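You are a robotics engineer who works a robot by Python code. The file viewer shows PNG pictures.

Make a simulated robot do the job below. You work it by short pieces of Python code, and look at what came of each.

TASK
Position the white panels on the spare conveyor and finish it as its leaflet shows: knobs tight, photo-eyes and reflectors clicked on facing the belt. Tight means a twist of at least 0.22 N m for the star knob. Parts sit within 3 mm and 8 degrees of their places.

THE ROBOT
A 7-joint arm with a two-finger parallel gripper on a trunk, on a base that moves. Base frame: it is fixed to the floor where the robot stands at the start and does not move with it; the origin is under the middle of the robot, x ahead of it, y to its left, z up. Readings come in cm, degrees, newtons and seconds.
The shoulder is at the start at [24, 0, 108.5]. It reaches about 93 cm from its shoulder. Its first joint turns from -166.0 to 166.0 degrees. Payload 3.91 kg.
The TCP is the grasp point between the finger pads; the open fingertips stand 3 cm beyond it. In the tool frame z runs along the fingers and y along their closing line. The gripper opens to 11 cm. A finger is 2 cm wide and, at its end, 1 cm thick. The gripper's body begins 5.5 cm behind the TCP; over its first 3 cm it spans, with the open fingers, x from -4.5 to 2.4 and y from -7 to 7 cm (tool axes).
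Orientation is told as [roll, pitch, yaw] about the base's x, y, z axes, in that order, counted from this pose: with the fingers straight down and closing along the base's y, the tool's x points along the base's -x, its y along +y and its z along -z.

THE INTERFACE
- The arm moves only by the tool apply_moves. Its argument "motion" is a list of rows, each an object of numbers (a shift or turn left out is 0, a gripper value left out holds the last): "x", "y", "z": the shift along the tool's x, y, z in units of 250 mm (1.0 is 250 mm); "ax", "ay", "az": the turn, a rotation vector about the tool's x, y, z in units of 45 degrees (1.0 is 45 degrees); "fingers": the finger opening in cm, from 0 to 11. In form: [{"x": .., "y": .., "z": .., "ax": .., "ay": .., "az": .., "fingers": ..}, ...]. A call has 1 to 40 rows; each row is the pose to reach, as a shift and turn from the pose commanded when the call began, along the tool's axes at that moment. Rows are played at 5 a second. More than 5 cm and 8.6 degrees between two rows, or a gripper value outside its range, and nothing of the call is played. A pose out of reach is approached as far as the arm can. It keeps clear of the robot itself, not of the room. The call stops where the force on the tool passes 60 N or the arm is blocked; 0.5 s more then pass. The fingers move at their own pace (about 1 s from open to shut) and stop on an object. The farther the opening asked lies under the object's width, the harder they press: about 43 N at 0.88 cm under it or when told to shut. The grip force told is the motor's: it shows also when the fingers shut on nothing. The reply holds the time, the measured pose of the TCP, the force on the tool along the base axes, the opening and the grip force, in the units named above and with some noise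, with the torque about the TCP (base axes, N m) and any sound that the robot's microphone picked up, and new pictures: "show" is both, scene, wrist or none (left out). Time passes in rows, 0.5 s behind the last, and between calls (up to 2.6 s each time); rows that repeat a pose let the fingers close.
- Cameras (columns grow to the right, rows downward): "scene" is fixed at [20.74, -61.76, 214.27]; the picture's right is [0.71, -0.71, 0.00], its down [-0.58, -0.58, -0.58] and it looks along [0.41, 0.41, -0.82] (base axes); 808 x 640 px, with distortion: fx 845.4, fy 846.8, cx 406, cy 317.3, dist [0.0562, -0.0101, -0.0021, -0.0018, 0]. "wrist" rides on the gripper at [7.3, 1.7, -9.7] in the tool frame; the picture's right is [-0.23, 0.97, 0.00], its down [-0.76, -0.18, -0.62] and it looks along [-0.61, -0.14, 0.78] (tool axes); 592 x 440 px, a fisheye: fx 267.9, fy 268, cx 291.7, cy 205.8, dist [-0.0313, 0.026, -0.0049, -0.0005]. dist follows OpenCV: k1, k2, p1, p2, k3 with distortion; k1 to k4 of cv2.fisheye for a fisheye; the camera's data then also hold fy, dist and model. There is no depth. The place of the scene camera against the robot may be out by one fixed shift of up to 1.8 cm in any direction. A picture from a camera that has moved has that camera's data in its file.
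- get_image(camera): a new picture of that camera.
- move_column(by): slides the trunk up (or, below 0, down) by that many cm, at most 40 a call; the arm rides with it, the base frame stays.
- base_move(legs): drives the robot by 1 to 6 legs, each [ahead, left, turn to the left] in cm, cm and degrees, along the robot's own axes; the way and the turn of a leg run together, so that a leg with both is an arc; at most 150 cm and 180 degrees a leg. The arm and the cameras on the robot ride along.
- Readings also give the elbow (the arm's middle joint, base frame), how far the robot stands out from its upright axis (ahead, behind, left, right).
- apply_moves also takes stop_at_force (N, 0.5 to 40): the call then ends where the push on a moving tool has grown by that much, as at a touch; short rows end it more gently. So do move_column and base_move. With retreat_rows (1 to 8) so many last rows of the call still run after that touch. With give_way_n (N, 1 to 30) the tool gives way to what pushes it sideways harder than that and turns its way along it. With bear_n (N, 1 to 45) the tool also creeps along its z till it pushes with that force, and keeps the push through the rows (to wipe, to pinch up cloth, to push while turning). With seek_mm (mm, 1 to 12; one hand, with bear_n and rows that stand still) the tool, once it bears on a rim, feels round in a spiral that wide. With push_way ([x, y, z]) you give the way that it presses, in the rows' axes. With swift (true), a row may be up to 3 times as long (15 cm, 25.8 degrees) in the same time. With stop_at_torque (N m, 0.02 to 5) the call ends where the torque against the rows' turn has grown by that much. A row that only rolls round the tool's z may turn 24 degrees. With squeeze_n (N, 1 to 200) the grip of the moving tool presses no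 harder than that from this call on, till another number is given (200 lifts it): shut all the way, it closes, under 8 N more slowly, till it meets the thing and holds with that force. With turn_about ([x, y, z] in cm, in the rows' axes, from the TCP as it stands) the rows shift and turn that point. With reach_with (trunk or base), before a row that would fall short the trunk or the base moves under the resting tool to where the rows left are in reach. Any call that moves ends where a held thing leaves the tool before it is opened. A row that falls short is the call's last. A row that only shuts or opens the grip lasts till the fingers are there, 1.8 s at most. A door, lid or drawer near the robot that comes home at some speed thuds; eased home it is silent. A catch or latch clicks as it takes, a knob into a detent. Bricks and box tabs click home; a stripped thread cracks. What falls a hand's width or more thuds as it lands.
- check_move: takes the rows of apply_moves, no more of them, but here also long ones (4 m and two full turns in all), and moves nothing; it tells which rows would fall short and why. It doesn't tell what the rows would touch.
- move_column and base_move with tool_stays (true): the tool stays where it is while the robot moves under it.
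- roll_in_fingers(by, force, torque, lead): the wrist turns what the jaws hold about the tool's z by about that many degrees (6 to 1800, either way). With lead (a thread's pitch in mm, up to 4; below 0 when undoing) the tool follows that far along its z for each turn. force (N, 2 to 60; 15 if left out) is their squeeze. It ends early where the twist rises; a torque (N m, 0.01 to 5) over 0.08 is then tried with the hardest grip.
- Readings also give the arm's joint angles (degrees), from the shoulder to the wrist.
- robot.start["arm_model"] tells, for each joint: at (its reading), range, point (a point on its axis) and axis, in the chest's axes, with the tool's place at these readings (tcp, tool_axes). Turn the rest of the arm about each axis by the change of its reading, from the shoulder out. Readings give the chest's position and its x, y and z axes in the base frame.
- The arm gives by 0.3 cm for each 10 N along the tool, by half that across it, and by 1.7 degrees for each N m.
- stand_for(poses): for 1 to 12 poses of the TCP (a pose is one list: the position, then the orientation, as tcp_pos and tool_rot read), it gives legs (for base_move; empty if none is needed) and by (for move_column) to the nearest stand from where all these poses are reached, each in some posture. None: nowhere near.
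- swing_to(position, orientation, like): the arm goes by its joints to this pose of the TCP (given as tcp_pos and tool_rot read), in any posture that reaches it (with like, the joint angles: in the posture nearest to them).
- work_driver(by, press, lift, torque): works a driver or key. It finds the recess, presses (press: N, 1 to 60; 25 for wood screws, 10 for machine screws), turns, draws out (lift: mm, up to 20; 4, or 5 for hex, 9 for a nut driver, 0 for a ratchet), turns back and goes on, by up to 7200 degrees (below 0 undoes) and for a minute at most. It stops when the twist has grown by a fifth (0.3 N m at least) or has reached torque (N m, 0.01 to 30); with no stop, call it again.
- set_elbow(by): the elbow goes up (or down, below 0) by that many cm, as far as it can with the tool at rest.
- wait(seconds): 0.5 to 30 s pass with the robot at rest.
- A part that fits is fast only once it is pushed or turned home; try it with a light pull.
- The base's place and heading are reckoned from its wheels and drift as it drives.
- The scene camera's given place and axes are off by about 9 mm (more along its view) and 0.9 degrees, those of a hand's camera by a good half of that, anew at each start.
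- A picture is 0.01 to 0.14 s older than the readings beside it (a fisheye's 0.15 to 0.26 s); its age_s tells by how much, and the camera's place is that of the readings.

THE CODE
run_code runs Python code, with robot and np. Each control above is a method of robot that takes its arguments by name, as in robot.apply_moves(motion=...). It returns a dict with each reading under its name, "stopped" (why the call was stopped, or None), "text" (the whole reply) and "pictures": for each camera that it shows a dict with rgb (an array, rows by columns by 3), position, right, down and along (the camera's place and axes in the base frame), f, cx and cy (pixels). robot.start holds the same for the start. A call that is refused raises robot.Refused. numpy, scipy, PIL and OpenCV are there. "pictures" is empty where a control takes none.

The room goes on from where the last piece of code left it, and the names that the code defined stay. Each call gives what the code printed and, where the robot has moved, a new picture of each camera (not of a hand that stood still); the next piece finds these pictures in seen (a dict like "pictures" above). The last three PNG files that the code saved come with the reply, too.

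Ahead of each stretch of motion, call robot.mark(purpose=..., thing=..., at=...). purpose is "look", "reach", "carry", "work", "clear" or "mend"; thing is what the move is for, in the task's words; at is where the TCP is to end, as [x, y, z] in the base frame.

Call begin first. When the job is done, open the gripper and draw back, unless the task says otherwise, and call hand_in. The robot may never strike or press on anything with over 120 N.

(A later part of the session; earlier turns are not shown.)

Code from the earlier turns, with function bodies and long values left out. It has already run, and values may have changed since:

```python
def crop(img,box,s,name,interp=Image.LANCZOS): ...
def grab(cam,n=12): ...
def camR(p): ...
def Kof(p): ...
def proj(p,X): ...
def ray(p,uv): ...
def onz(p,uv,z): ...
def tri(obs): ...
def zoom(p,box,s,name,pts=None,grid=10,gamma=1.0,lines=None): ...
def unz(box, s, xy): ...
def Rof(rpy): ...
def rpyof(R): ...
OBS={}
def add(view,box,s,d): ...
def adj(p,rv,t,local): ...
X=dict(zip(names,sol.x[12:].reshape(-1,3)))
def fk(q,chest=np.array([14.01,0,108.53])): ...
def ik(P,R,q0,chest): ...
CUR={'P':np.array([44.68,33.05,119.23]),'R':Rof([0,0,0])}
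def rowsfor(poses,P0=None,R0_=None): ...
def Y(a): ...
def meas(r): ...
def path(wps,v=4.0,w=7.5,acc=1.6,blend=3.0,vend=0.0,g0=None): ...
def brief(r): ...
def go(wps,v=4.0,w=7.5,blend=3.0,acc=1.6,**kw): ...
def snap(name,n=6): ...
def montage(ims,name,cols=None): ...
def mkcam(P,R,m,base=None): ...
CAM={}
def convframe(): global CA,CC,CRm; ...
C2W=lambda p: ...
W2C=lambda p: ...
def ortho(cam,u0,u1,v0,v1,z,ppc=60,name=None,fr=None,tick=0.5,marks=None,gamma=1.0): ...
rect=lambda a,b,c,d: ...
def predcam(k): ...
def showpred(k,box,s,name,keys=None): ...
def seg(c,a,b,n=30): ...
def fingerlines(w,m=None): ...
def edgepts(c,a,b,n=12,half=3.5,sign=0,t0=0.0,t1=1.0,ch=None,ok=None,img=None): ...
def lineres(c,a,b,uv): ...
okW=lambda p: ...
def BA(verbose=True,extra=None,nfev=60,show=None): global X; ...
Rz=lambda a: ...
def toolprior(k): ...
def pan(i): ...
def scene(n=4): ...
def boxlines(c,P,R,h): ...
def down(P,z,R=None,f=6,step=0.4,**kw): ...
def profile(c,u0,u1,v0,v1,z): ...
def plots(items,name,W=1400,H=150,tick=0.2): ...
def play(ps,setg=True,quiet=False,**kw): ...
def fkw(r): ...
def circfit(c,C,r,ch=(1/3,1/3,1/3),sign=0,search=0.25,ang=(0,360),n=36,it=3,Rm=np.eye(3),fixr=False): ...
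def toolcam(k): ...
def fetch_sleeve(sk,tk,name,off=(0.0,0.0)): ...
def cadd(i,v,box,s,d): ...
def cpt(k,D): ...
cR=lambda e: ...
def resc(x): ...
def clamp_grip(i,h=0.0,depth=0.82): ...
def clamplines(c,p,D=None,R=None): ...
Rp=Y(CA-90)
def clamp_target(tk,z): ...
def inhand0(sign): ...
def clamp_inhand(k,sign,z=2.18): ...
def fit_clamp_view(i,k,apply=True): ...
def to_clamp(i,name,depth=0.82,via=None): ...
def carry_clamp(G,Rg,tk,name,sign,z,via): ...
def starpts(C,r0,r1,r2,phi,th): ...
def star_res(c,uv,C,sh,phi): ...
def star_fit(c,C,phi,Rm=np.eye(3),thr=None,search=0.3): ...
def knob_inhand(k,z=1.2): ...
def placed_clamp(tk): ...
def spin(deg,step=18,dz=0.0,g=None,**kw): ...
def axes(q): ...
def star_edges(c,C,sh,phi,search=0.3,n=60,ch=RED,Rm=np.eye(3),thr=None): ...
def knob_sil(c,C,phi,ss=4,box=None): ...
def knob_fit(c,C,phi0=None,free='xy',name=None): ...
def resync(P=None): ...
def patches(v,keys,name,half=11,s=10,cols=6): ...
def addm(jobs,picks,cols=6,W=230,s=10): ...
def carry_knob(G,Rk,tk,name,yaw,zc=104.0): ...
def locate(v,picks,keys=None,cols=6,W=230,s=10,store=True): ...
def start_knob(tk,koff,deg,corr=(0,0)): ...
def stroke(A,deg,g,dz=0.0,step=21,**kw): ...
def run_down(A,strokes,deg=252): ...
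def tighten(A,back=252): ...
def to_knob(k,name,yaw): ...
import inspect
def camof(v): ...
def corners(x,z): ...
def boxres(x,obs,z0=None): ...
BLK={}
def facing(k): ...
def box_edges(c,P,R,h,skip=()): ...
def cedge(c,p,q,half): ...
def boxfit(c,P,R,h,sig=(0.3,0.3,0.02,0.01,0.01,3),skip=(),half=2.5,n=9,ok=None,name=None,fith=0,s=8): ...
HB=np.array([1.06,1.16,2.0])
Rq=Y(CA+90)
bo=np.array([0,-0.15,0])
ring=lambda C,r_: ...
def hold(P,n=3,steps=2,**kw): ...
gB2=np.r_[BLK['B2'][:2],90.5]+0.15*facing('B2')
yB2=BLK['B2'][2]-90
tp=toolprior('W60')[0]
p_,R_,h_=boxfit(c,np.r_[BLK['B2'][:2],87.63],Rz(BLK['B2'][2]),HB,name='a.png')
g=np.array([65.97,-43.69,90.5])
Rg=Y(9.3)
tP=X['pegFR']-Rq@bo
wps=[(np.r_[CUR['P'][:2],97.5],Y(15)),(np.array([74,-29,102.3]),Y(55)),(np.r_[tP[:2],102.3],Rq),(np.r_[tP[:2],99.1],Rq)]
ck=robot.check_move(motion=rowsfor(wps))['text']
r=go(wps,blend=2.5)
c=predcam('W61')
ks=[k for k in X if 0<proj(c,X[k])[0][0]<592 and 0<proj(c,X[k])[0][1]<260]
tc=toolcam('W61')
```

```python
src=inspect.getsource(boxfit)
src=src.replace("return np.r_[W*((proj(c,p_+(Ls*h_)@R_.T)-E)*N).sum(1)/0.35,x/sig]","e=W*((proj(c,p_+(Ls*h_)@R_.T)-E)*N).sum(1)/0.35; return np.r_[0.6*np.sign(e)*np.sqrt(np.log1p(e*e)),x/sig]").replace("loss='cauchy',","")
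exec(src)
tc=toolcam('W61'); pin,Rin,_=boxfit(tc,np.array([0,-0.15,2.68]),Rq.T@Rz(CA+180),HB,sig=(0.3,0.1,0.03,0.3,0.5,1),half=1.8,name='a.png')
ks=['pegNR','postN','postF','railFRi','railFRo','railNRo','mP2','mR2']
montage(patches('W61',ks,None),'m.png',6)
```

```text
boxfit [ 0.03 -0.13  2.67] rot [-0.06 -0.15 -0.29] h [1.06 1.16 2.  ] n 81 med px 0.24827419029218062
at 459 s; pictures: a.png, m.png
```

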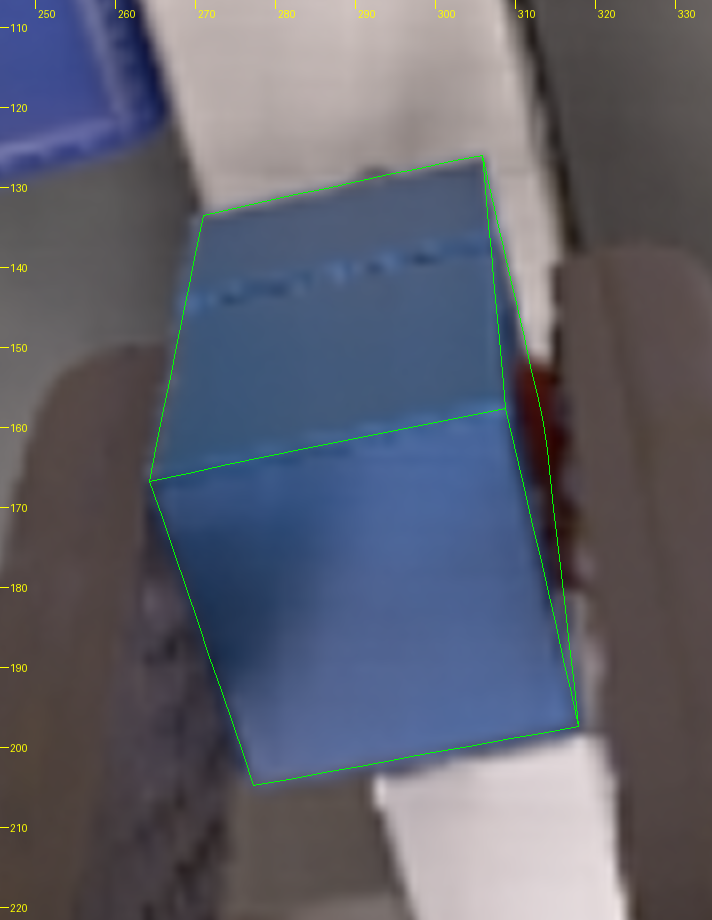

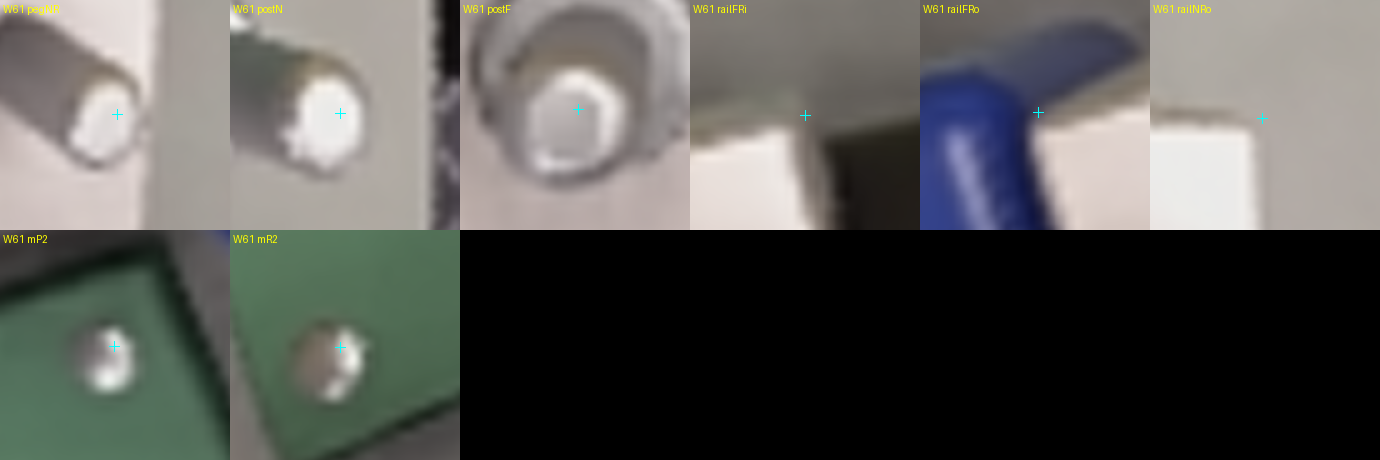

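```python
Pt,Rt=locate('W61',dict(pegNR=(108,123),postN=(332,122),postF=(567,127),railFRi=(793,125),railFRo=(1031,134),railNRo=(1253,127),mP2=(104,357),mR2=(329,361)))
bot=np.array([0.02,-0.145,4.68])
print('block bottom',Pt+Rt@bot,'peg',X['pegFR'],'corr',(X['pegFR']-(Pt+Rt@bot))[:2],'cmd',CUR['P'])
c=CAM['W61']; zoom(c,(258,60,326,145),11,'b.png',lines=[proj(c,ring(np.r_[X['pegFR'][:2],91.8],0.38))],gamma=1.0)
```

```text
located [ 80.06 -20.04  98.96] [ 0.06  0.07 87.33] shift [ 0.    0.11 -0.03 -0.08 -0.06 -0.03] rms px 0.25520297255336405
block bottom [ 80.2  -20.07  94.28] peg [ 80.21 -19.96  93.19] corr [0.01 0.11] cmd [ 80.06 -19.96  99.1 ]
at 459 s; pictures: b.png
```

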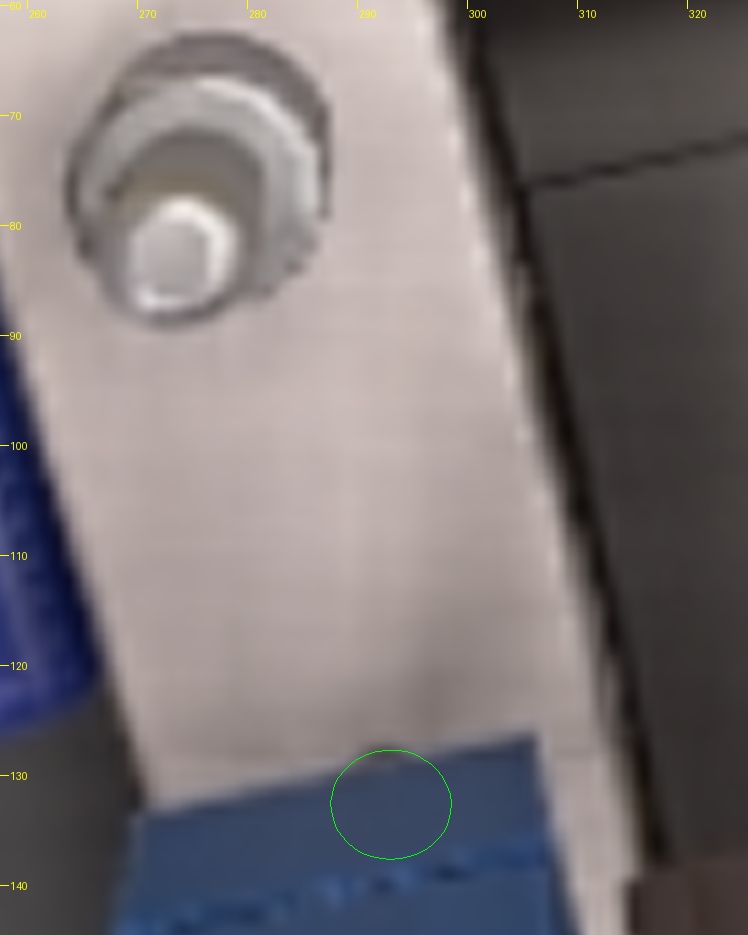

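```python
r=down(CUR['P'][:2]+[0.01,0.08],96.1,f=7,step=0.35); print(r.get('heard'))
```

```text
t 461.5 tcp [80.04, -20.01, 96.52] rot [0.1, 0.1, 87.3] F [0.4, -0.8, -0.6] M [0.04, 0.0, 0.01] w 2.39 ff 42.9 q [-29.4, 105.3, 90.4, 104.8, -104.8, -85.7, -162.2] elb [67.49, 13.62, 118.86] col [-60.9, 7.3] STOP stopped in row 9: the force on the tool changed by as much as was asked; the commanded pose now lies on the row's line, as far along as the tool got | joints allow a turn about the tool's z of: [330.0, -10.0] | heard: snap | stopped in row 9: the force on the tool changed by as much as was asked; the commanded pose now lies on the row's line, as far along as the tool got
   read-cmd [-0.03 -0.13  0.01] fk-cmd [-0.01 -0.1  -0.01] rot [-0.1   0.1  -0.24] [-0.09  0.06 -0.26]
snap
at 461 s; pictures: scene, wrist
```

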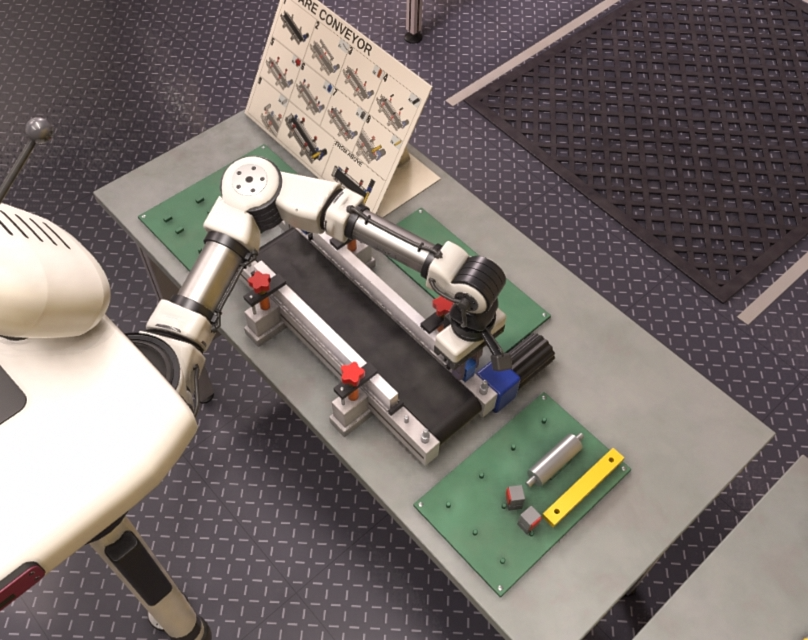

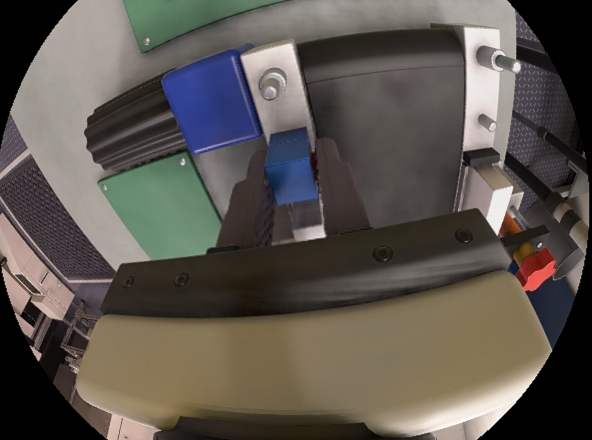

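```python
def press_pull(thing):
    z0=CUR['P'][2]; xy=CUR['P'][:2].copy()
    robot.mark(purpose='work',thing=thing,at=[round(float(xy[0]),1),round(float(xy[1]),1),round(float(z0),1)])
    r1=hold(np.r_[xy,z0-0.45],stop_at_force=20); z1=(meas(r1)[0][2]+fkw(r1)[0][2])/2
    r2=hold(np.r_[xy,z1+0.25],steps=3); z2=(meas(r2)[0][2]+fkw(r2)[0][2])/2
    print('press',r1.get('mean force'),z1,r1.get('heard'),'pull',r2.get('mean force'),z2,r2.get('heard')); return z1,r1,r2
z1,r1,r2=press_pull('photo-eye'); snap('W62')
zoom(camof('W56'),(400,105,580,235),7,'a.png',gamma=0.8)
zoom(scene(8),(515,420,635,535),9,'b.png',gamma=0.8)
```

```text
t 462.4 tcp [80.04, -20.01, 96.52] rot [0.1, 0.1, 87.3] F [-1.7, -2.5, 8.4] M [0.0, 0.05, 0.01] w 2.39 ff 43.3 q [-29.4, 105.2, 90.4, 104.6, -104.7, -85.7, -162.1] elb [67.53, 13.97, 118.88] col [-60.9, 7.3] STOP None | mean force: [-1.55, -1.24, 8.62] | joints allow a turn about the tool's z of: [330.0, -10.0]
   read-cmd [-0.03 -0.13  0.46] fk-cmd [ 0.13 -0.08  0.45] rot [-0.1   0.1  -0.24] [-0.16  0.02 -0.17]
t 463.5 tcp [80.05, -20.01, 96.52] rot [0.2, 0.1, 87.3] F [-1.9, -2.0, -7.2] M [0.0, -0.01, 0.0] w 2.39 ff 43.2 q [-29.5, 105.2, 90.2, 104.8, -104.8, -85.8, -162.2] elb [67.53, 13.97, 118.88] col [-60.9, 7.3] STOP None | mean force: [-2.15, -2.56, -6.99] | joints allow a turn about the tool's z of: [330.0, -10.0]
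   read-cmd [-0.02 -0.13 -0.24] fk-cmd [ 0.   -0.08 -0.2 ] rot [-0.09  0.2  -0.24] [-0.21  0.08 -0.21]
press [-1.55, -1.24, 8.62] 96.512744870342 None pull [-2.15, -2.56, -6.99] 96.54259605867358 None
at 464 s; pictures: scene, wrist, a.png, b.png
```

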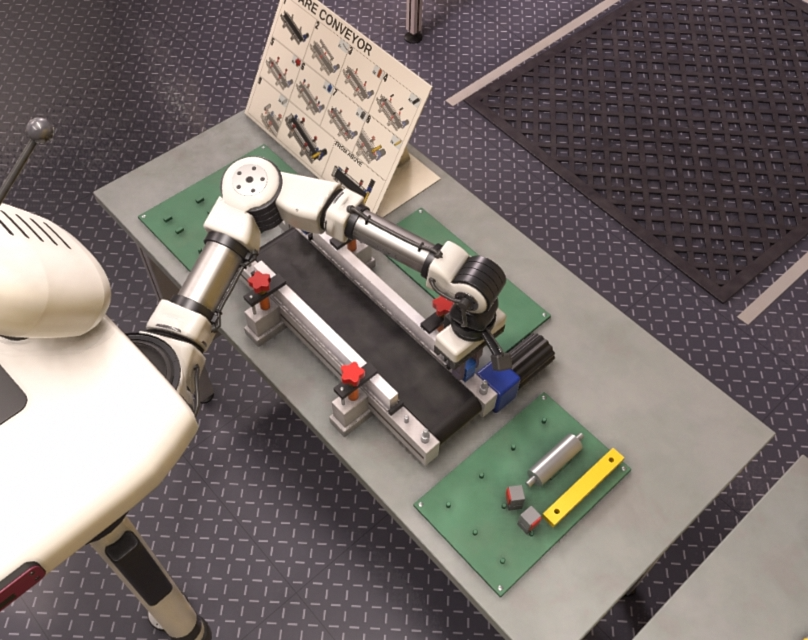

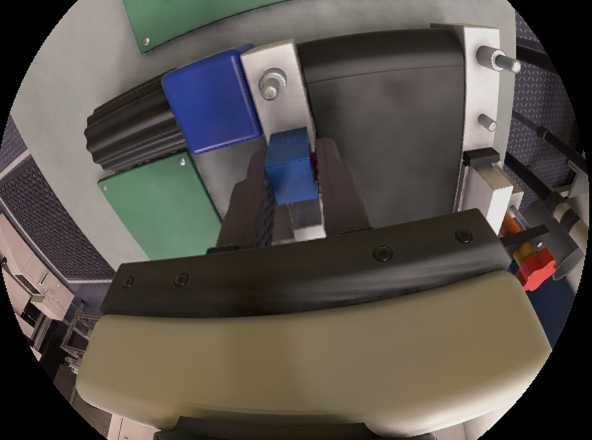

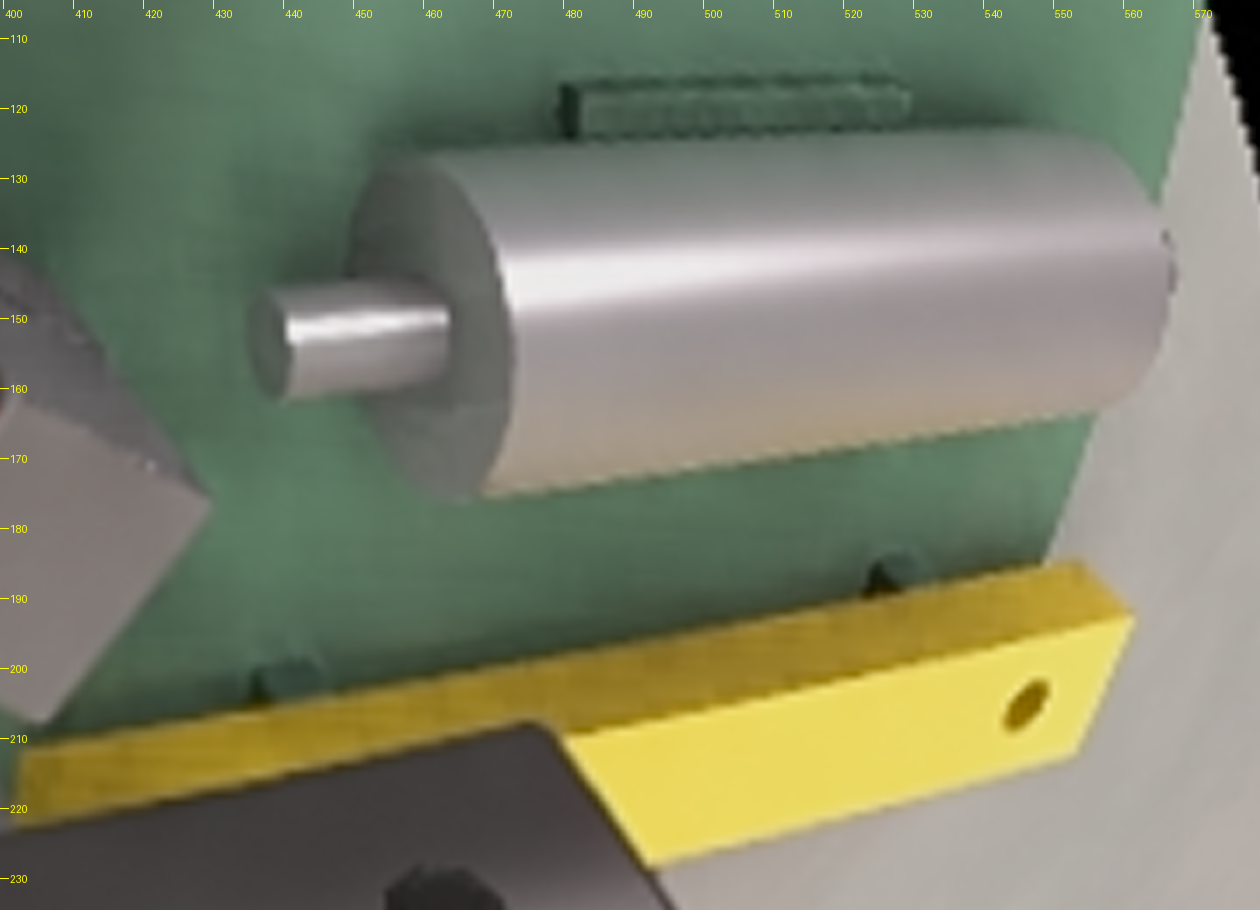

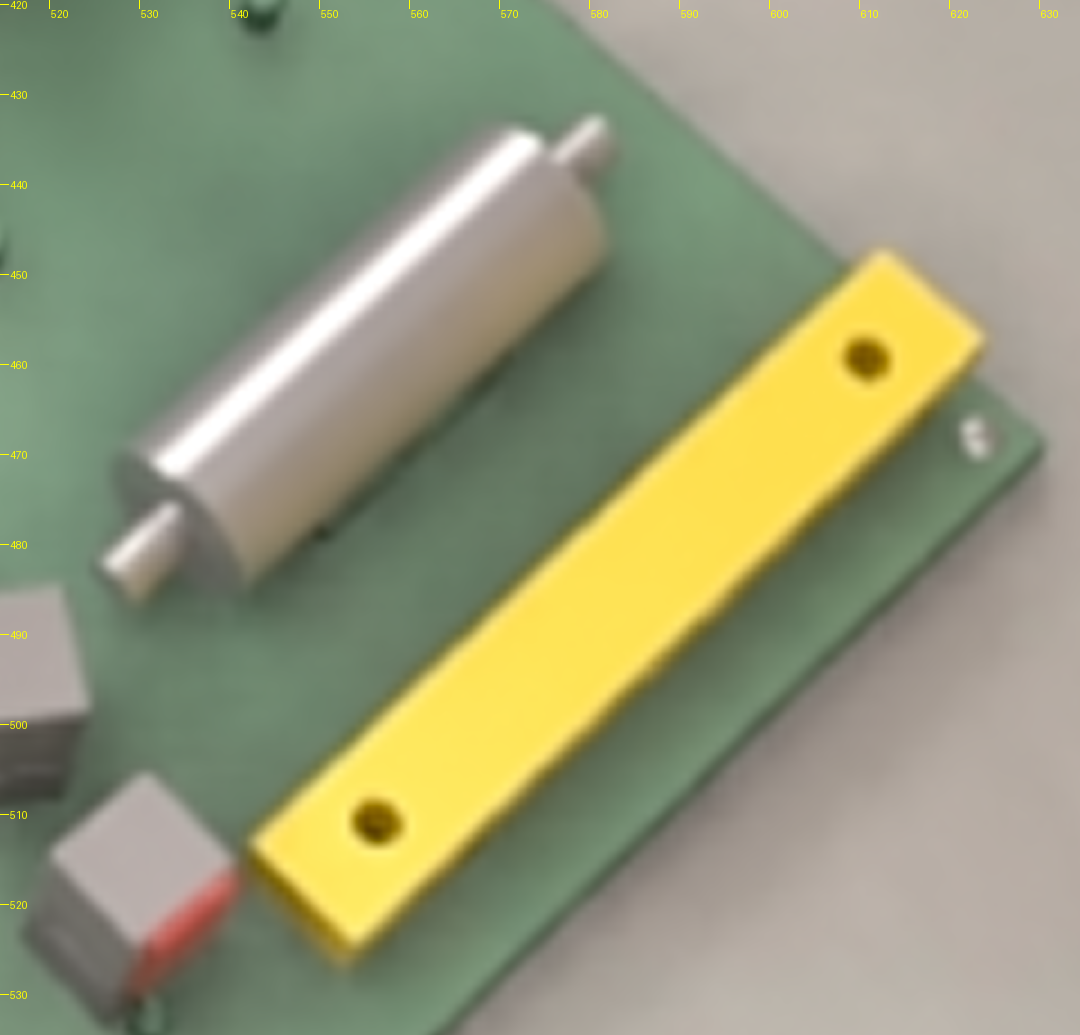

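```python
bS=((515,420,635,535),9); b55=((380,85,560,230),7); b56=((400,105,580,235),7)
cS=CAM['S']; c55=camof('W55'); c56=camof('W56')
def T(*o): return tri([(c,unz(*b,p)) for c,b,p in o])
print('stub near',T((c56,b56,(268,345)),(c55,b55,(258,328)),(cS,bS,(118,582))))
print('face near',T((c56,b56,(428,333)),(c55,b55,(404,320)),(cS,bS,(182,522))))
print('stub far',T((c55,b55,(1117,305)),(cS,bS,(603,135))))
print('hole near',T((c55,b55,(230,824)),(cS,bS,(377,822))))
print('hole far',T((c55,b55,(1007,710)),(c56,b56,(1026,705)),(cS,bS,(867,359))))
print('c1',T((c55,b55,(92,760)),(cS,bS,(247,845))))
print('c2',T((c55,b55,(90,922)),(cS,bS,(357,948))))
print('c3',T((c55,b55,(1062,765)),(c56,b56,(1078,755)),(cS,bS,(987,338))))
print('c4',T((c55,b55,(1108,628)),(c56,b56,(1135,612)),(cS,bS,(884,246))))
print(onz(c55,unz(*b55,(60,698)),85.63),onz(c55,unz(*b55,(1062,580)),85.63))
```

```text
stub near (array([ 74.74, -39.41,  87.09]), [array([-0.2, -0.3]), array([1.6, 0.3]), array([-0.4,  0.5])])
face near (array([ 76.45, -39.48,  87.16]), [array([-0.5, -0.5]), array([1.2, 0.5]), array([-0.2,  0.3])])
stub far (array([ 87.94, -39.94,  87.31]), [array([-0.2,  0.1]), array([-0. , -0.2])])
hole near (array([ 74.41, -45.56,  87.62]), [array([0.7, 0.1]), array([-0.3,  0.3])])
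hole far (array([ 87.63, -46.14,  87.68]), [array([0.8, 0.3]), array([-1. , -0.2]), array([-0.1, -0.1])])
c1 (array([ 72.53, -44.24,  87.6 ]), [array([0., 0.]), array([-0.,  0.])])
c2 (array([ 72.54, -46.75,  87.56]), [array([-0.5, -0.1]), array([ 0.2, -0.2])])
c3 (array([ 89.47, -47.42,  87.74]), [array([1.1, 0.3]), array([-1.1, -0.3]), array([-0.1, -0. ])])
c4 (array([ 89.62, -45.01,  87.64]), [array([1.2, 0.2]), array([-0.9, -0.3]), array([-0.1,  0.2])])
[ 72.72 -44.77  85.63] [ 90.4  -45.53  85.63]
at 464 s; pictures: none, as the robot has not moved
```

```python
robot.mark(purpose='clear',thing='photo-eye',at=[80.1,-20.0,101.0])
r=play([(np.r_[CUR['P'][0]-0.03,CUR['P'][1]-0.08,z1],CUR['R'],3.7)])
gR1=np.r_[BLK['R1'][:2],90.6]+0.1*facing('R1'); yR1=BLK['R1'][2]-90
wps=[(np.r_[CUR['P'][:2],101.5],CUR['R']),(np.array([75,-32,100.5]),Y(65)),(gR1+[0,0,6],Y(yR1)),(gR1+[0,0,3.3],Y(yR1))]
ck=robot.check_move(motion=rowsfor(wps))['text']; print(ck); assert 'every row' in ck
robot.mark(purpose='reach',thing='reflector',at=[round(float(v),1) for v in gR1])
r=go(wps,blend=2.0); snap('W63')
c=predcam('W63'); tp=toolprior('W63')[0]
p_,R_,h_=boxfit(c,np.r_[BLK['R1'][:2],87.63],Rz(BLK['R1'][2]),HB,name='a.png')
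print(tp,p_+0.1*R_[:,0]-tp,CUR['P'])
```

```text
t 464.3 tcp [80.18, -19.96, 96.63] rot [0.0, 0.0, 87.6] F [0.1, 0.5, -0.1] M [0.0, -0.01, 0.0] w 3.67 ff 0.0 q [-29.4, 105.2, 90.2, 104.7, -104.7, -85.9, -162.4] elb [67.53, 13.97, 118.88] col [-60.9, 7.3] STOP None | joints allow a turn about the tool's z of: [330.0, -10.0]
   read-cmd [ 0.14 -0.    0.12] fk-cmd [ 0.09 -0.02  0.09] rot [0.   0.   0.06] [-0.11 -0.   -0.02]
every row is in reach
t 466.9 tcp [71.45, -39.44, 94.12] rot [0.2, 0.2, 53.0] F [0.2, -0.1, 0.4] M [0.0, -0.01, 0.01] w 3.67 ff 0.1 q [-0.6, 101.6, 93.0, 95.4, -101.5, -85.9, -147.3] elb [70.93, -3.45, 116.46] col [-60.9, 7.3] STOP None | joints allow a turn about the tool's z of: [320.0, -30.0]
   read-cmd [ 0.1  -0.02  0.22] fk-cmd [0.12 0.03 0.15] rot [-0.04  0.28  0.15] [-0.08  0.22  0.25]
boxfit [ 71.45 -39.61  87.62] rot [ 0.  -0.  -0.6] h [1.06 1.16 2.  ] n 81 med px 0.16344813551233192
[ 71.46 -39.41  94.05] [-0.09 -0.14 -6.42] [ 71.35 -39.42  93.9 ]
at 467 s; pictures: scene, wrist, a.png
```

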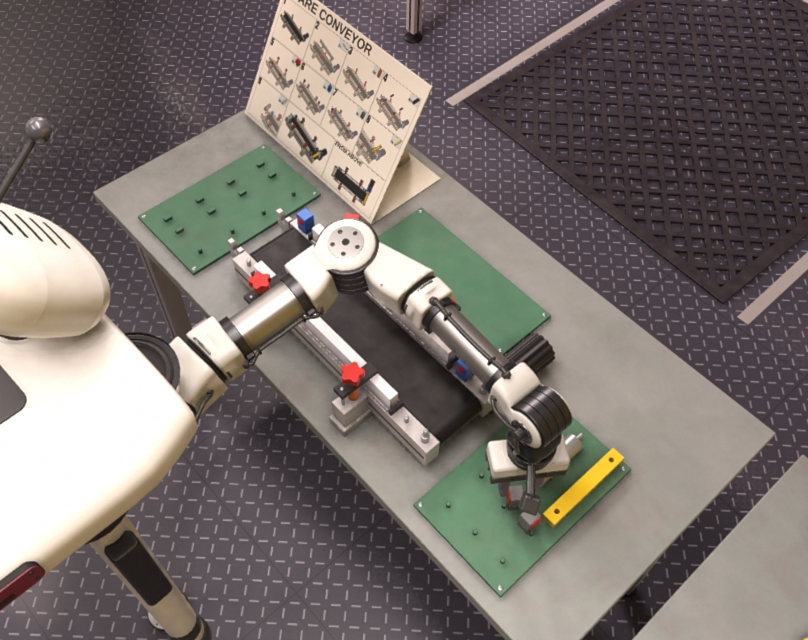

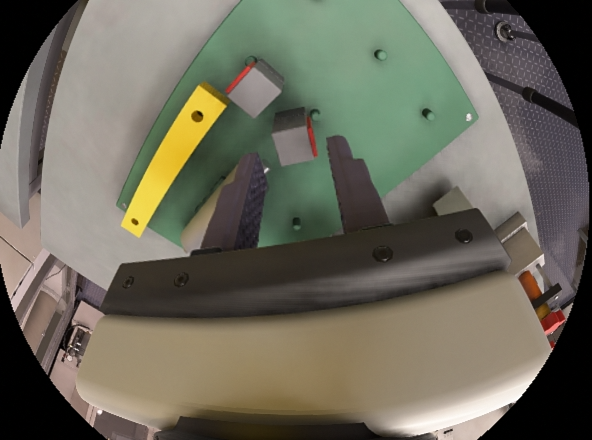

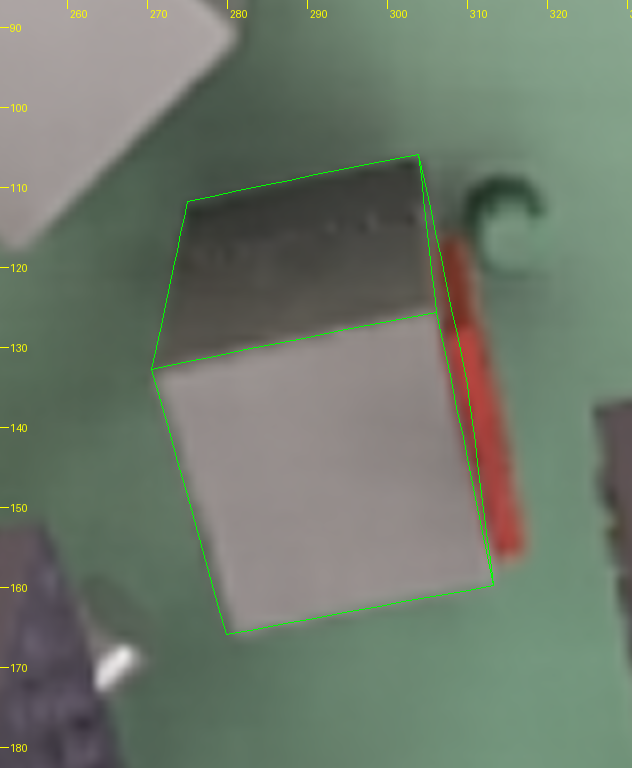

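```python
g=np.array([71.29,-39.53,90.6]); Rg=Y(52.3)
r=go([(g+[0,0,2.2],Rg),(g,Rg)],v=1.6,blend=0.8)
r=play([(g,Rg,0.0)]); assert 2.15<r['grip_width']<2.55
zg=(meas(r)[0][2]+fkw(r)[0][2])/2
tP=X['pegNR']-Rp@bo
wps=[(np.r_[CUR['P'][:2],97.5],Y(40)),(np.array([69,-29,102.5]),Y(-35)),(np.r_[tP[:2],102.5],Rp),(np.r_[tP[:2],99.2],Rp)]
ck=robot.check_move(motion=rowsfor(wps))['text']; print(ck); assert 'every row' in ck
robot.mark(purpose='carry',thing='reflector',at=[round(tP[0],1),round(tP[1],1),96.8])
r=go(wps,blend=2.5); snap('W64')
c=predcam('W64'); print(toolprior('W64')[0],tP)
ks=[k for k in X if 0<proj(c,X[k])[0][0]<592 and 0<proj(c,X[k])[0][1]<260]
print([(k,proj(c,X[k])[0].round(0),sum(1 for o in OBS if o[1]==k)) for k in ks])
zoom(c,(100,0,500,270),3,'z.png',pts=proj(c,[X[k] for k in ks]),gamma=0.8,grid=50)
Rbin=np.array([[0,1,0],[1,0,0],[0,0,-1.]])
tc=toolcam('W64'); pin,Rin,_=boxfit(tc,np.array([0,-0.14,zg-87.63]),Rbin,HB,sig=(0.3,0.1,0.03,0.3,0.5,1),half=2,name='a.png')
```

```text
t 468.0 tcp [71.31, -39.64, 90.87] rot [0.1, 0.2, 52.5] F [0.2, -0.5, 0.5] M [0.02, -0.01, 0.03] w 3.67 ff 0.0 q [-0.1, 99.7, 96.0, 95.8, -99.2, -83.0, -147.3] elb [70.92, -3.68, 114.83] col [-60.9, 7.3] STOP None | joints allow a turn about the tool's z of: [320.0, -30.0]
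   read-cmd [ 0.02 -0.11  0.27] fk-cmd [ 0.13 -0.03  0.27] rot [-0.1  0.2  0.2] [-0.14  0.1   0.25]
t 468.8 tcp [71.3, -39.61, 90.85] rot [0.1, 0.2, 52.5] F [0.4, 0.6, -0.4] M [0.01, -0.02, 0.05] w 2.33 ff 43.2 q [-0.1, 99.6, 96.0, 95.8, -99.2, -83.0, -147.3] elb [70.82, -3.5, 114.88] col [-60.9, 7.3] STOP None | mean force: [-0.08, 0.06, -0.17] | joints allow a turn about the tool's z of: [320.0, -30.0]
   read-cmd [ 0.01 -0.08  0.25] fk-cmd [ 0.1  -0.03  0.22] rot [-0.1  0.2  0.2] [-0.14  0.2   0.25]
every row is in reach
t 473.8 tcp [67.11, -19.46, 99.37] rot [0.0, 0.0, -92.3] F [0.4, 0.3, -0.7] M [-0.03, 0.01, -0.01] w 2.33 ff 43.1 q [-33.1, 97.2, 76.2, 126.7, -104.1, -96.5, -3.2] elb [67.21, 16.56, 114.77] col [-60.9, 7.3] STOP None | joints allow a turn about the tool's z of: [170.0, -180.0]
   read-cmd [-0.07 -0.05  0.17] fk-cmd [0.02 0.05 0.22] rot [0.   0.   0.18] [-0.1   0.02  0.27]
[ 67.14 -19.41  99.33] [ 67.18 -19.41  93.18]
[('blkFR_or', array([525.,  14.]), 3), ('blkNR_ol', array([157.,  18.]), 7), ('blkNR_or', array([171.,  56.]), 5), ('kn1', array([295., 235.]), 2), ('kn2', array([362., 224.]), 1), ('kn3', array([425., 212.]), 1), ('kn4', array([479., 201.]), 1), ('mP2', array([513.,  69.]), 5), ('mR1', array([262., 202.]), 6), ('mR2', array([494., 162.]), 5), ('mR3', array([468., 255.]), 1), ('pegFR', array([471., 112.]), 5), ('pegNR', array([293., 137.]), 8), ('pinNR', array([140.,  36.]), 7), ('pinNRb', array([178.,  31.]), 5), ('postF', array([477., 175.]), 9), ('postN', array([308., 205.]), 7), ('railFRi', array([442., 175.]), 6), ('railFRo', array([469., 171.]), 6), ('railNRi', array([327., 195.]), 1), ('railNRo', array([293., 201.]), 5), ('studNR', array([170.,  19.]), 4), ('studNRb', array([208.,  19.]), 4), ('mP3', array([571.,  74.]), 1), ('p1Ra',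 array([548.,  78.]), 1), ('p1Ra0', array([526.,  69.]), 1), ('p1Rb', array([558.,  79.]), 1), ('p2Ra', array([573.,  82.]), 1), ('p2Ra0', array([553.,  73.]), 1), ('p2Rb', array([581.,  82.]), 1)]
boxfit [-0.13 -0.17  3.2 ] rot [ 0.03 -0.48  1.38] h [1.06 1.16 2.  ] n 81 med px 0.265943743069589
at 474 s; pictures: scene, wrist, z.png, a.png
```

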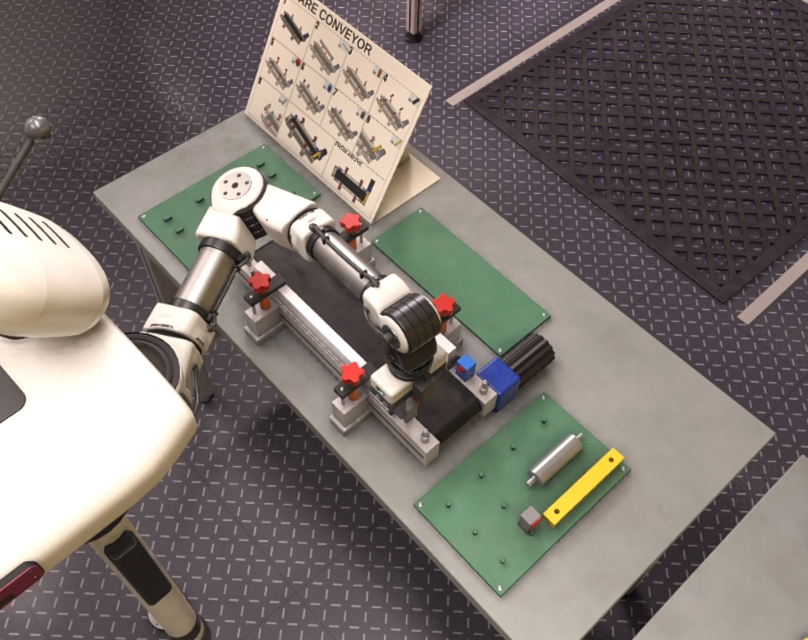

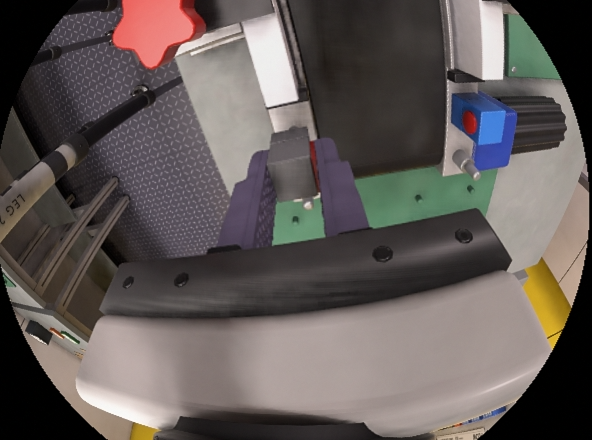

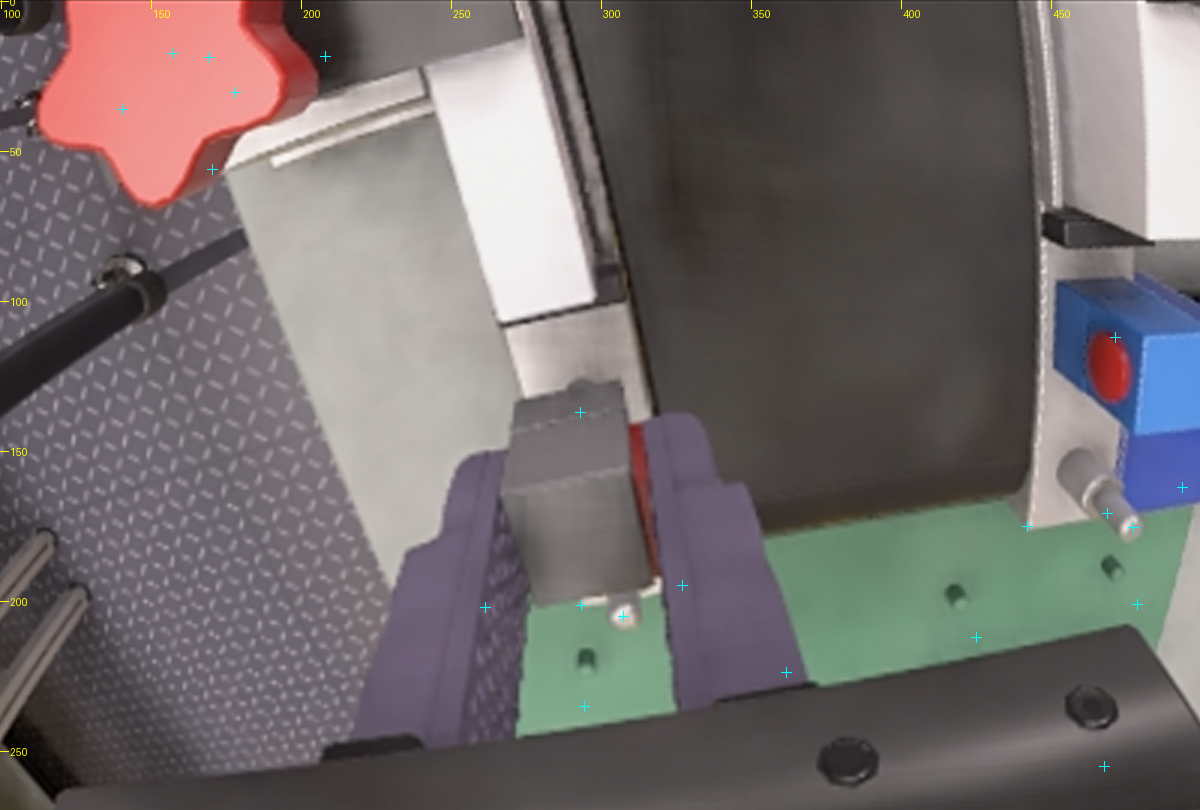

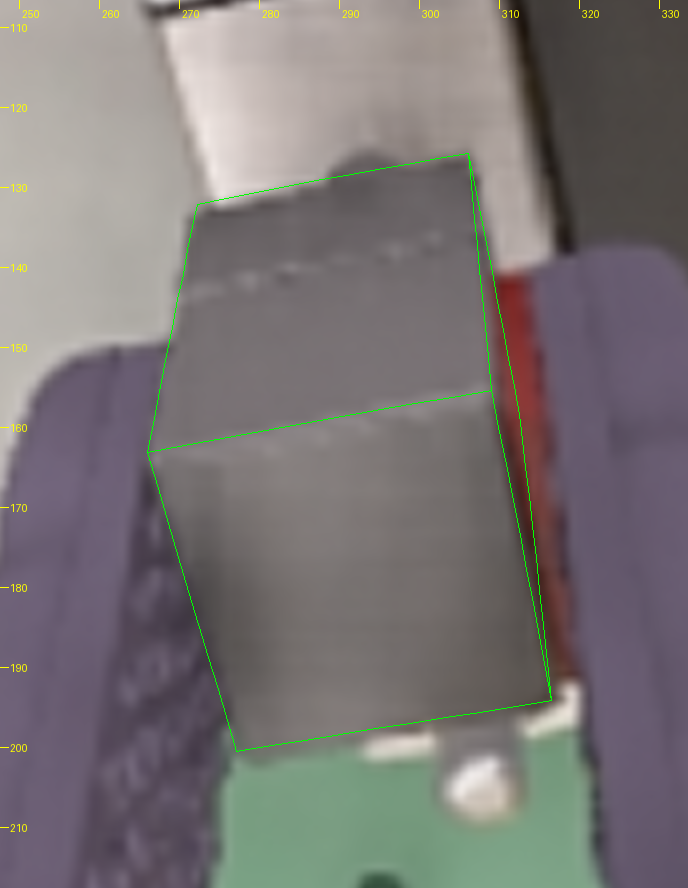

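```python
pin,Rin,_=boxfit(tc,np.array([-0.19,-0.14,3.2]),Rbin,HB,sig=(0.3,0.05,0.05,0.2,0.3,0.5),half=2,name='a.png')
ks=['postN','postF','railFRi','mP2']
montage(patches('W64',ks,None),'m.png',6)
c=predcam('W64');zoom(c,(258,80,326,145),14,'b.png',lines=[proj(c,ring(np.r_[X['pegNR'][:2],91.8],0.38))],gamma=1.0)
```

```text
boxfit [-0.16 -0.17  3.16] rot [0.04 0.21 0.46] h [1.06 1.16 2.  ] n 81 med px 0.25350068608400983
at 474 s; pictures: a.png, m.png, b.png
```

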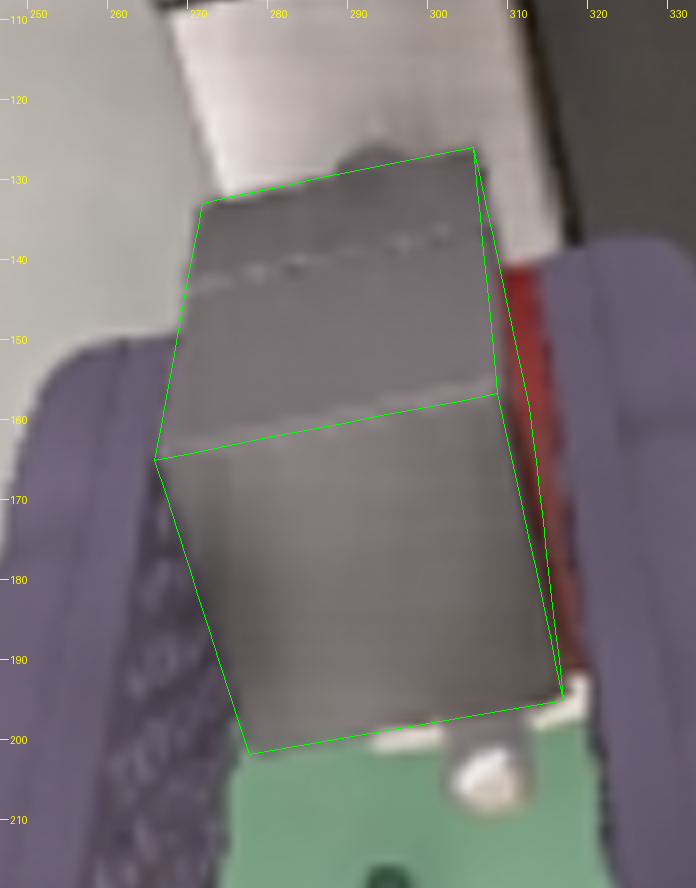

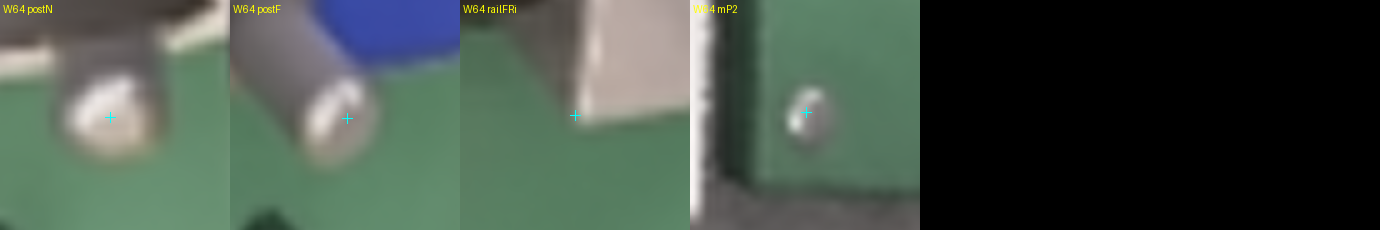

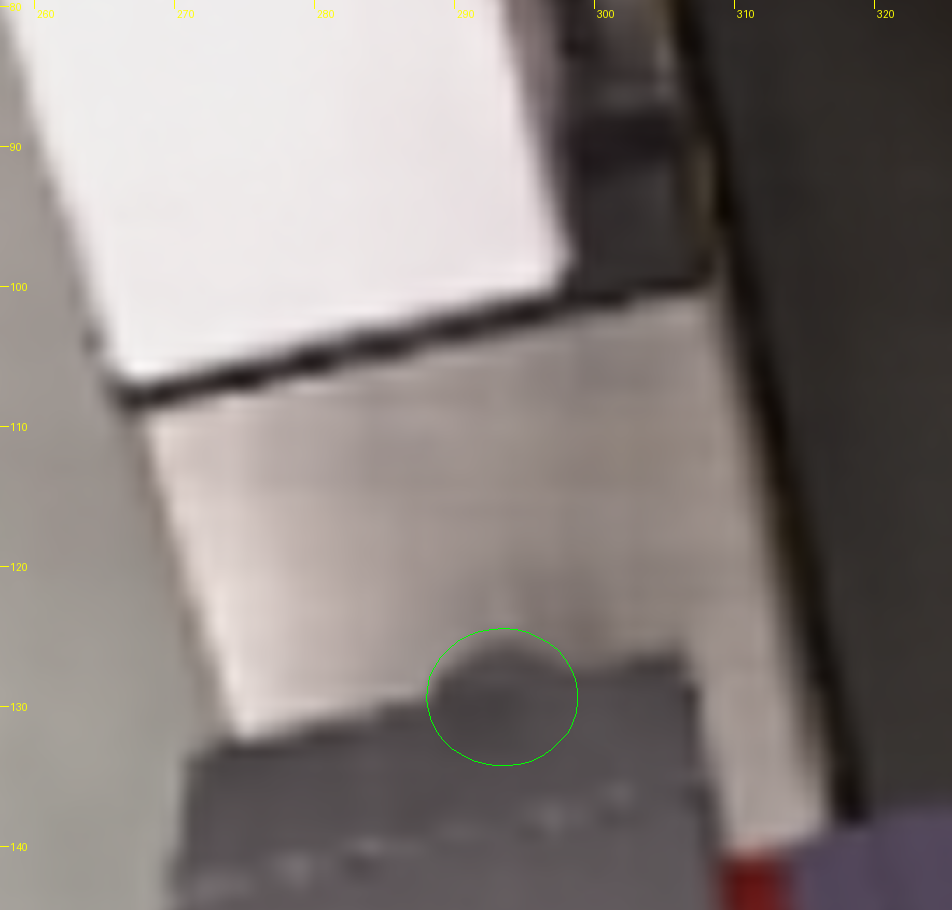

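```python
Pt,Rt=locate('W64',dict(postN=(113,118),postF=(343,121),railFRi=(582,124),mP2=(813,116)))
bot=np.array([-0.16,-0.15,5.17])
print('block bottom',Pt+Rt@bot,'peg',X['pegNR'],'corr',(X['pegNR']-(Pt+Rt@bot))[:2],'cmd',CUR['P'])
print(onz(CAM['W64'],unz((258,80,326,145),14,(508,714)),91.8))
```

```text
located [ 67.13 -19.39  99.32] [ -0.05  -0.03 -92.25] shift [ 0.01  0.07  0.03 -0.01  0.02 -0.  ] rms px 0.3772759055777633
block bottom [ 66.96 -19.55  94.15] peg [ 67.03 -19.4   93.18] corr [0.06 0.14] cmd [ 67.18 -19.41  99.2 ]
[ 67.01 -19.48  91.8 ]
at 474 s; pictures: none, as the robot has not moved
```

```python
r=down(CUR['P'][:2]+[0.05,0.11],96.5,f=7,step=0.35); print(r.get('heard'))
if r.get('heard') and 'snap' in str(r.get('heard')): z1,r1,r2=press_pull('reflector')
```

```text
t 476.3 tcp [67.14, -19.3, 97.0] rot [-0.1, 0.2, -92.3] F [-0.2, 0.5, 0.9] M [0.05, -0.03, -0.01] w 2.33 ff 43.2 q [-33.1, 95.5, 79.2, 127.7, -100.9, -95.4, -3.5] elb [67.11, 16.47, 113.63] col [-61.1, 7.2] STOP stopped in row 8: the force on the tool changed by as much as was asked; the commanded pose now lies on the row's line, as far along as the tool got | joints allow a turn about the tool's z of: [170.0, -170.0] | heard: snap | stopped in row 8: the force on the tool changed by as much as was asked; the commanded pose now lies on the row's line, as far along as the tool got
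   read-cmd [-0.09  0.   -0.03] fk-cmd [-0.   -0.01  0.03] rot [0.2  0.09 0.19] [ 0.28 -0.12  0.26]
snap
t 477.2 tcp [67.14, -19.31, 97.0] rot [0.0, 0.3, -92.3] F [-2.0, 1.8, 12.9] M [0.09, 0.07, -0.01] w 2.33 ff 42.9 q [-33.0, 95.3, 79.3, 127.6, -100.8, -95.5, -3.4] elb [67.22, 16.6, 113.55] col [-61.1, 7.2] STOP None | mean force: [-1.86, 2.12, 12.73] | joints allow a turn about the tool's z of: [170.0, -170.0]
   read-cmd [-0.09 -0.01  0.42] fk-cmd [ 0.01 -0.04  0.34] rot [ 0.3  -0.01  0.18] [0.32 0.01 0.18]
t 478.3 tcp [67.14, -19.31, 97.0] rot [0.0, 0.3, -92.3] F [-2.8, 1.2, -2.2] M [0.01, 0.01, 0.03] w 2.33 ff 43.6 q [-33.0, 95.4, 79.2, 127.6, -100.9, -95.6, -3.5] elb [67.27, 16.45, 113.37] col [-61.1, 7.2] STOP None | mean force: [-2.16, 1.5, -2.18] | joints allow a turn about the tool's z of: [170.0, -170.0]
   read-cmd [-0.09 -0.01 -0.21] fk-cmd [ 0.01 -0.01 -0.13] rot [ 0.3  -0.01  0.18] [ 0.4  -0.04  0.26]
press [-1.86, 2.12, 12.73] 96.96189819306096 None pull [-2.16, 1.5, -2.18] 97.04030087728495 None
at 478 s; pictures: scene, wrist
```

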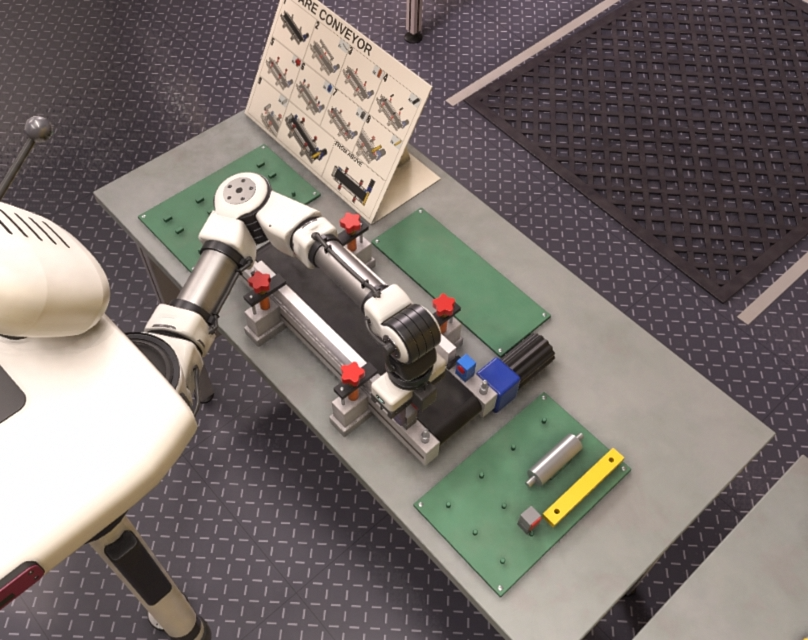

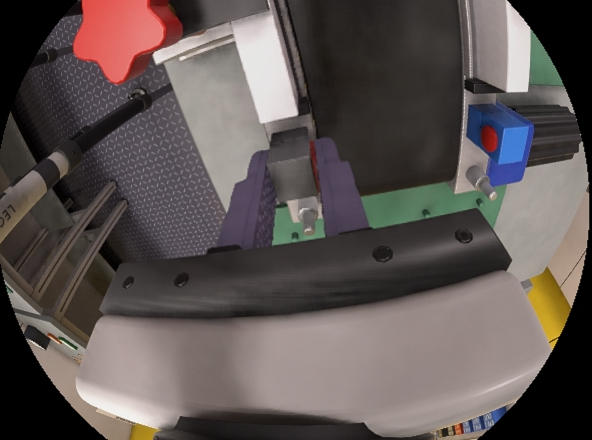

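```python
r=hold(CUR['P']+[-0.06,0.04,0.15],steps=1); print(r.get('mean force'),r.get('heard')); assert r['mean force'][2]<-3.5
snap('W65')
robot.mark(purpose='clear',thing='reflector',at=[67.1,-19.3,101.5])
r=play([(np.r_[CUR['P'][:2],97.05],CUR['R'],3.8)])
gR2=np.r_[BLK['R2'][:2],90.5]+0.14*facing('R2'); yR2=BLK['R2'][2]+90
wps=[(np.r_[CUR['P'][:2],101.8],CUR['R']),(np.array([69,-33,101]),Y(-40)),(gR2+[0,0,6],Y(yR2)),(gR2+[0,0,3.3],Y(yR2))]
ck=robot.check_move(motion=rowsfor(wps))['text']; print(ck); assert 'every row' in ck
robot.mark(purpose='reach',thing='reflector',at=[round(float(v),1) for v in gR2])
r=go(wps,blend=2.0); snap('W66')
c=predcam('W66'); tp=toolprior('W66')[0]
p_,R_,h_=boxfit(c,np.r_[BLK['R2'][:2],87.63],Rz(BLK['R2'][2]),HB,name='a.png')
print(tp,p_+0.14*R_[:,0]-tp,CUR['P'])
```

```text
t 479.1 tcp [67.18, -19.17, 97.32] rot [0.0, 0.0, -92.3] F [-0.4, -0.8, -0.9] M [-0.03, 0.08, -0.01] w 2.33 ff 42.7 q [-33.2, 95.4, 78.7, 127.6, -101.2, -95.7, -3.3] elb [67.43, 16.75, 113.9] col [-61.1, 7.2] STOP None | mean force: [-1.4, -1.43, -3.32] | joints allow a turn about the tool's z of: [170.0, -170.0] | heard: pop
   read-cmd [ 0.01  0.09 -0.04] fk-cmd [ 0.08 -0.01  0.03] rot [0.   0.   0.18] [ 0.12 -0.03  0.18]
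[-1.4, -1.43, -3.32] pop
Traceback (most recent call last):
  File "code114", line 1, in <module>
    r=hold(CUR['P']+[-0.06,0.04,0.15],steps=1); print(r.get('mean force'),r.get('heard')); assert r['mean force'][2]<-3.5
                                                                                                  ^^^^^^^^^^^^^^^^^^^^^^^
AssertionError
at 479 s; pictures: scene, wrist
```

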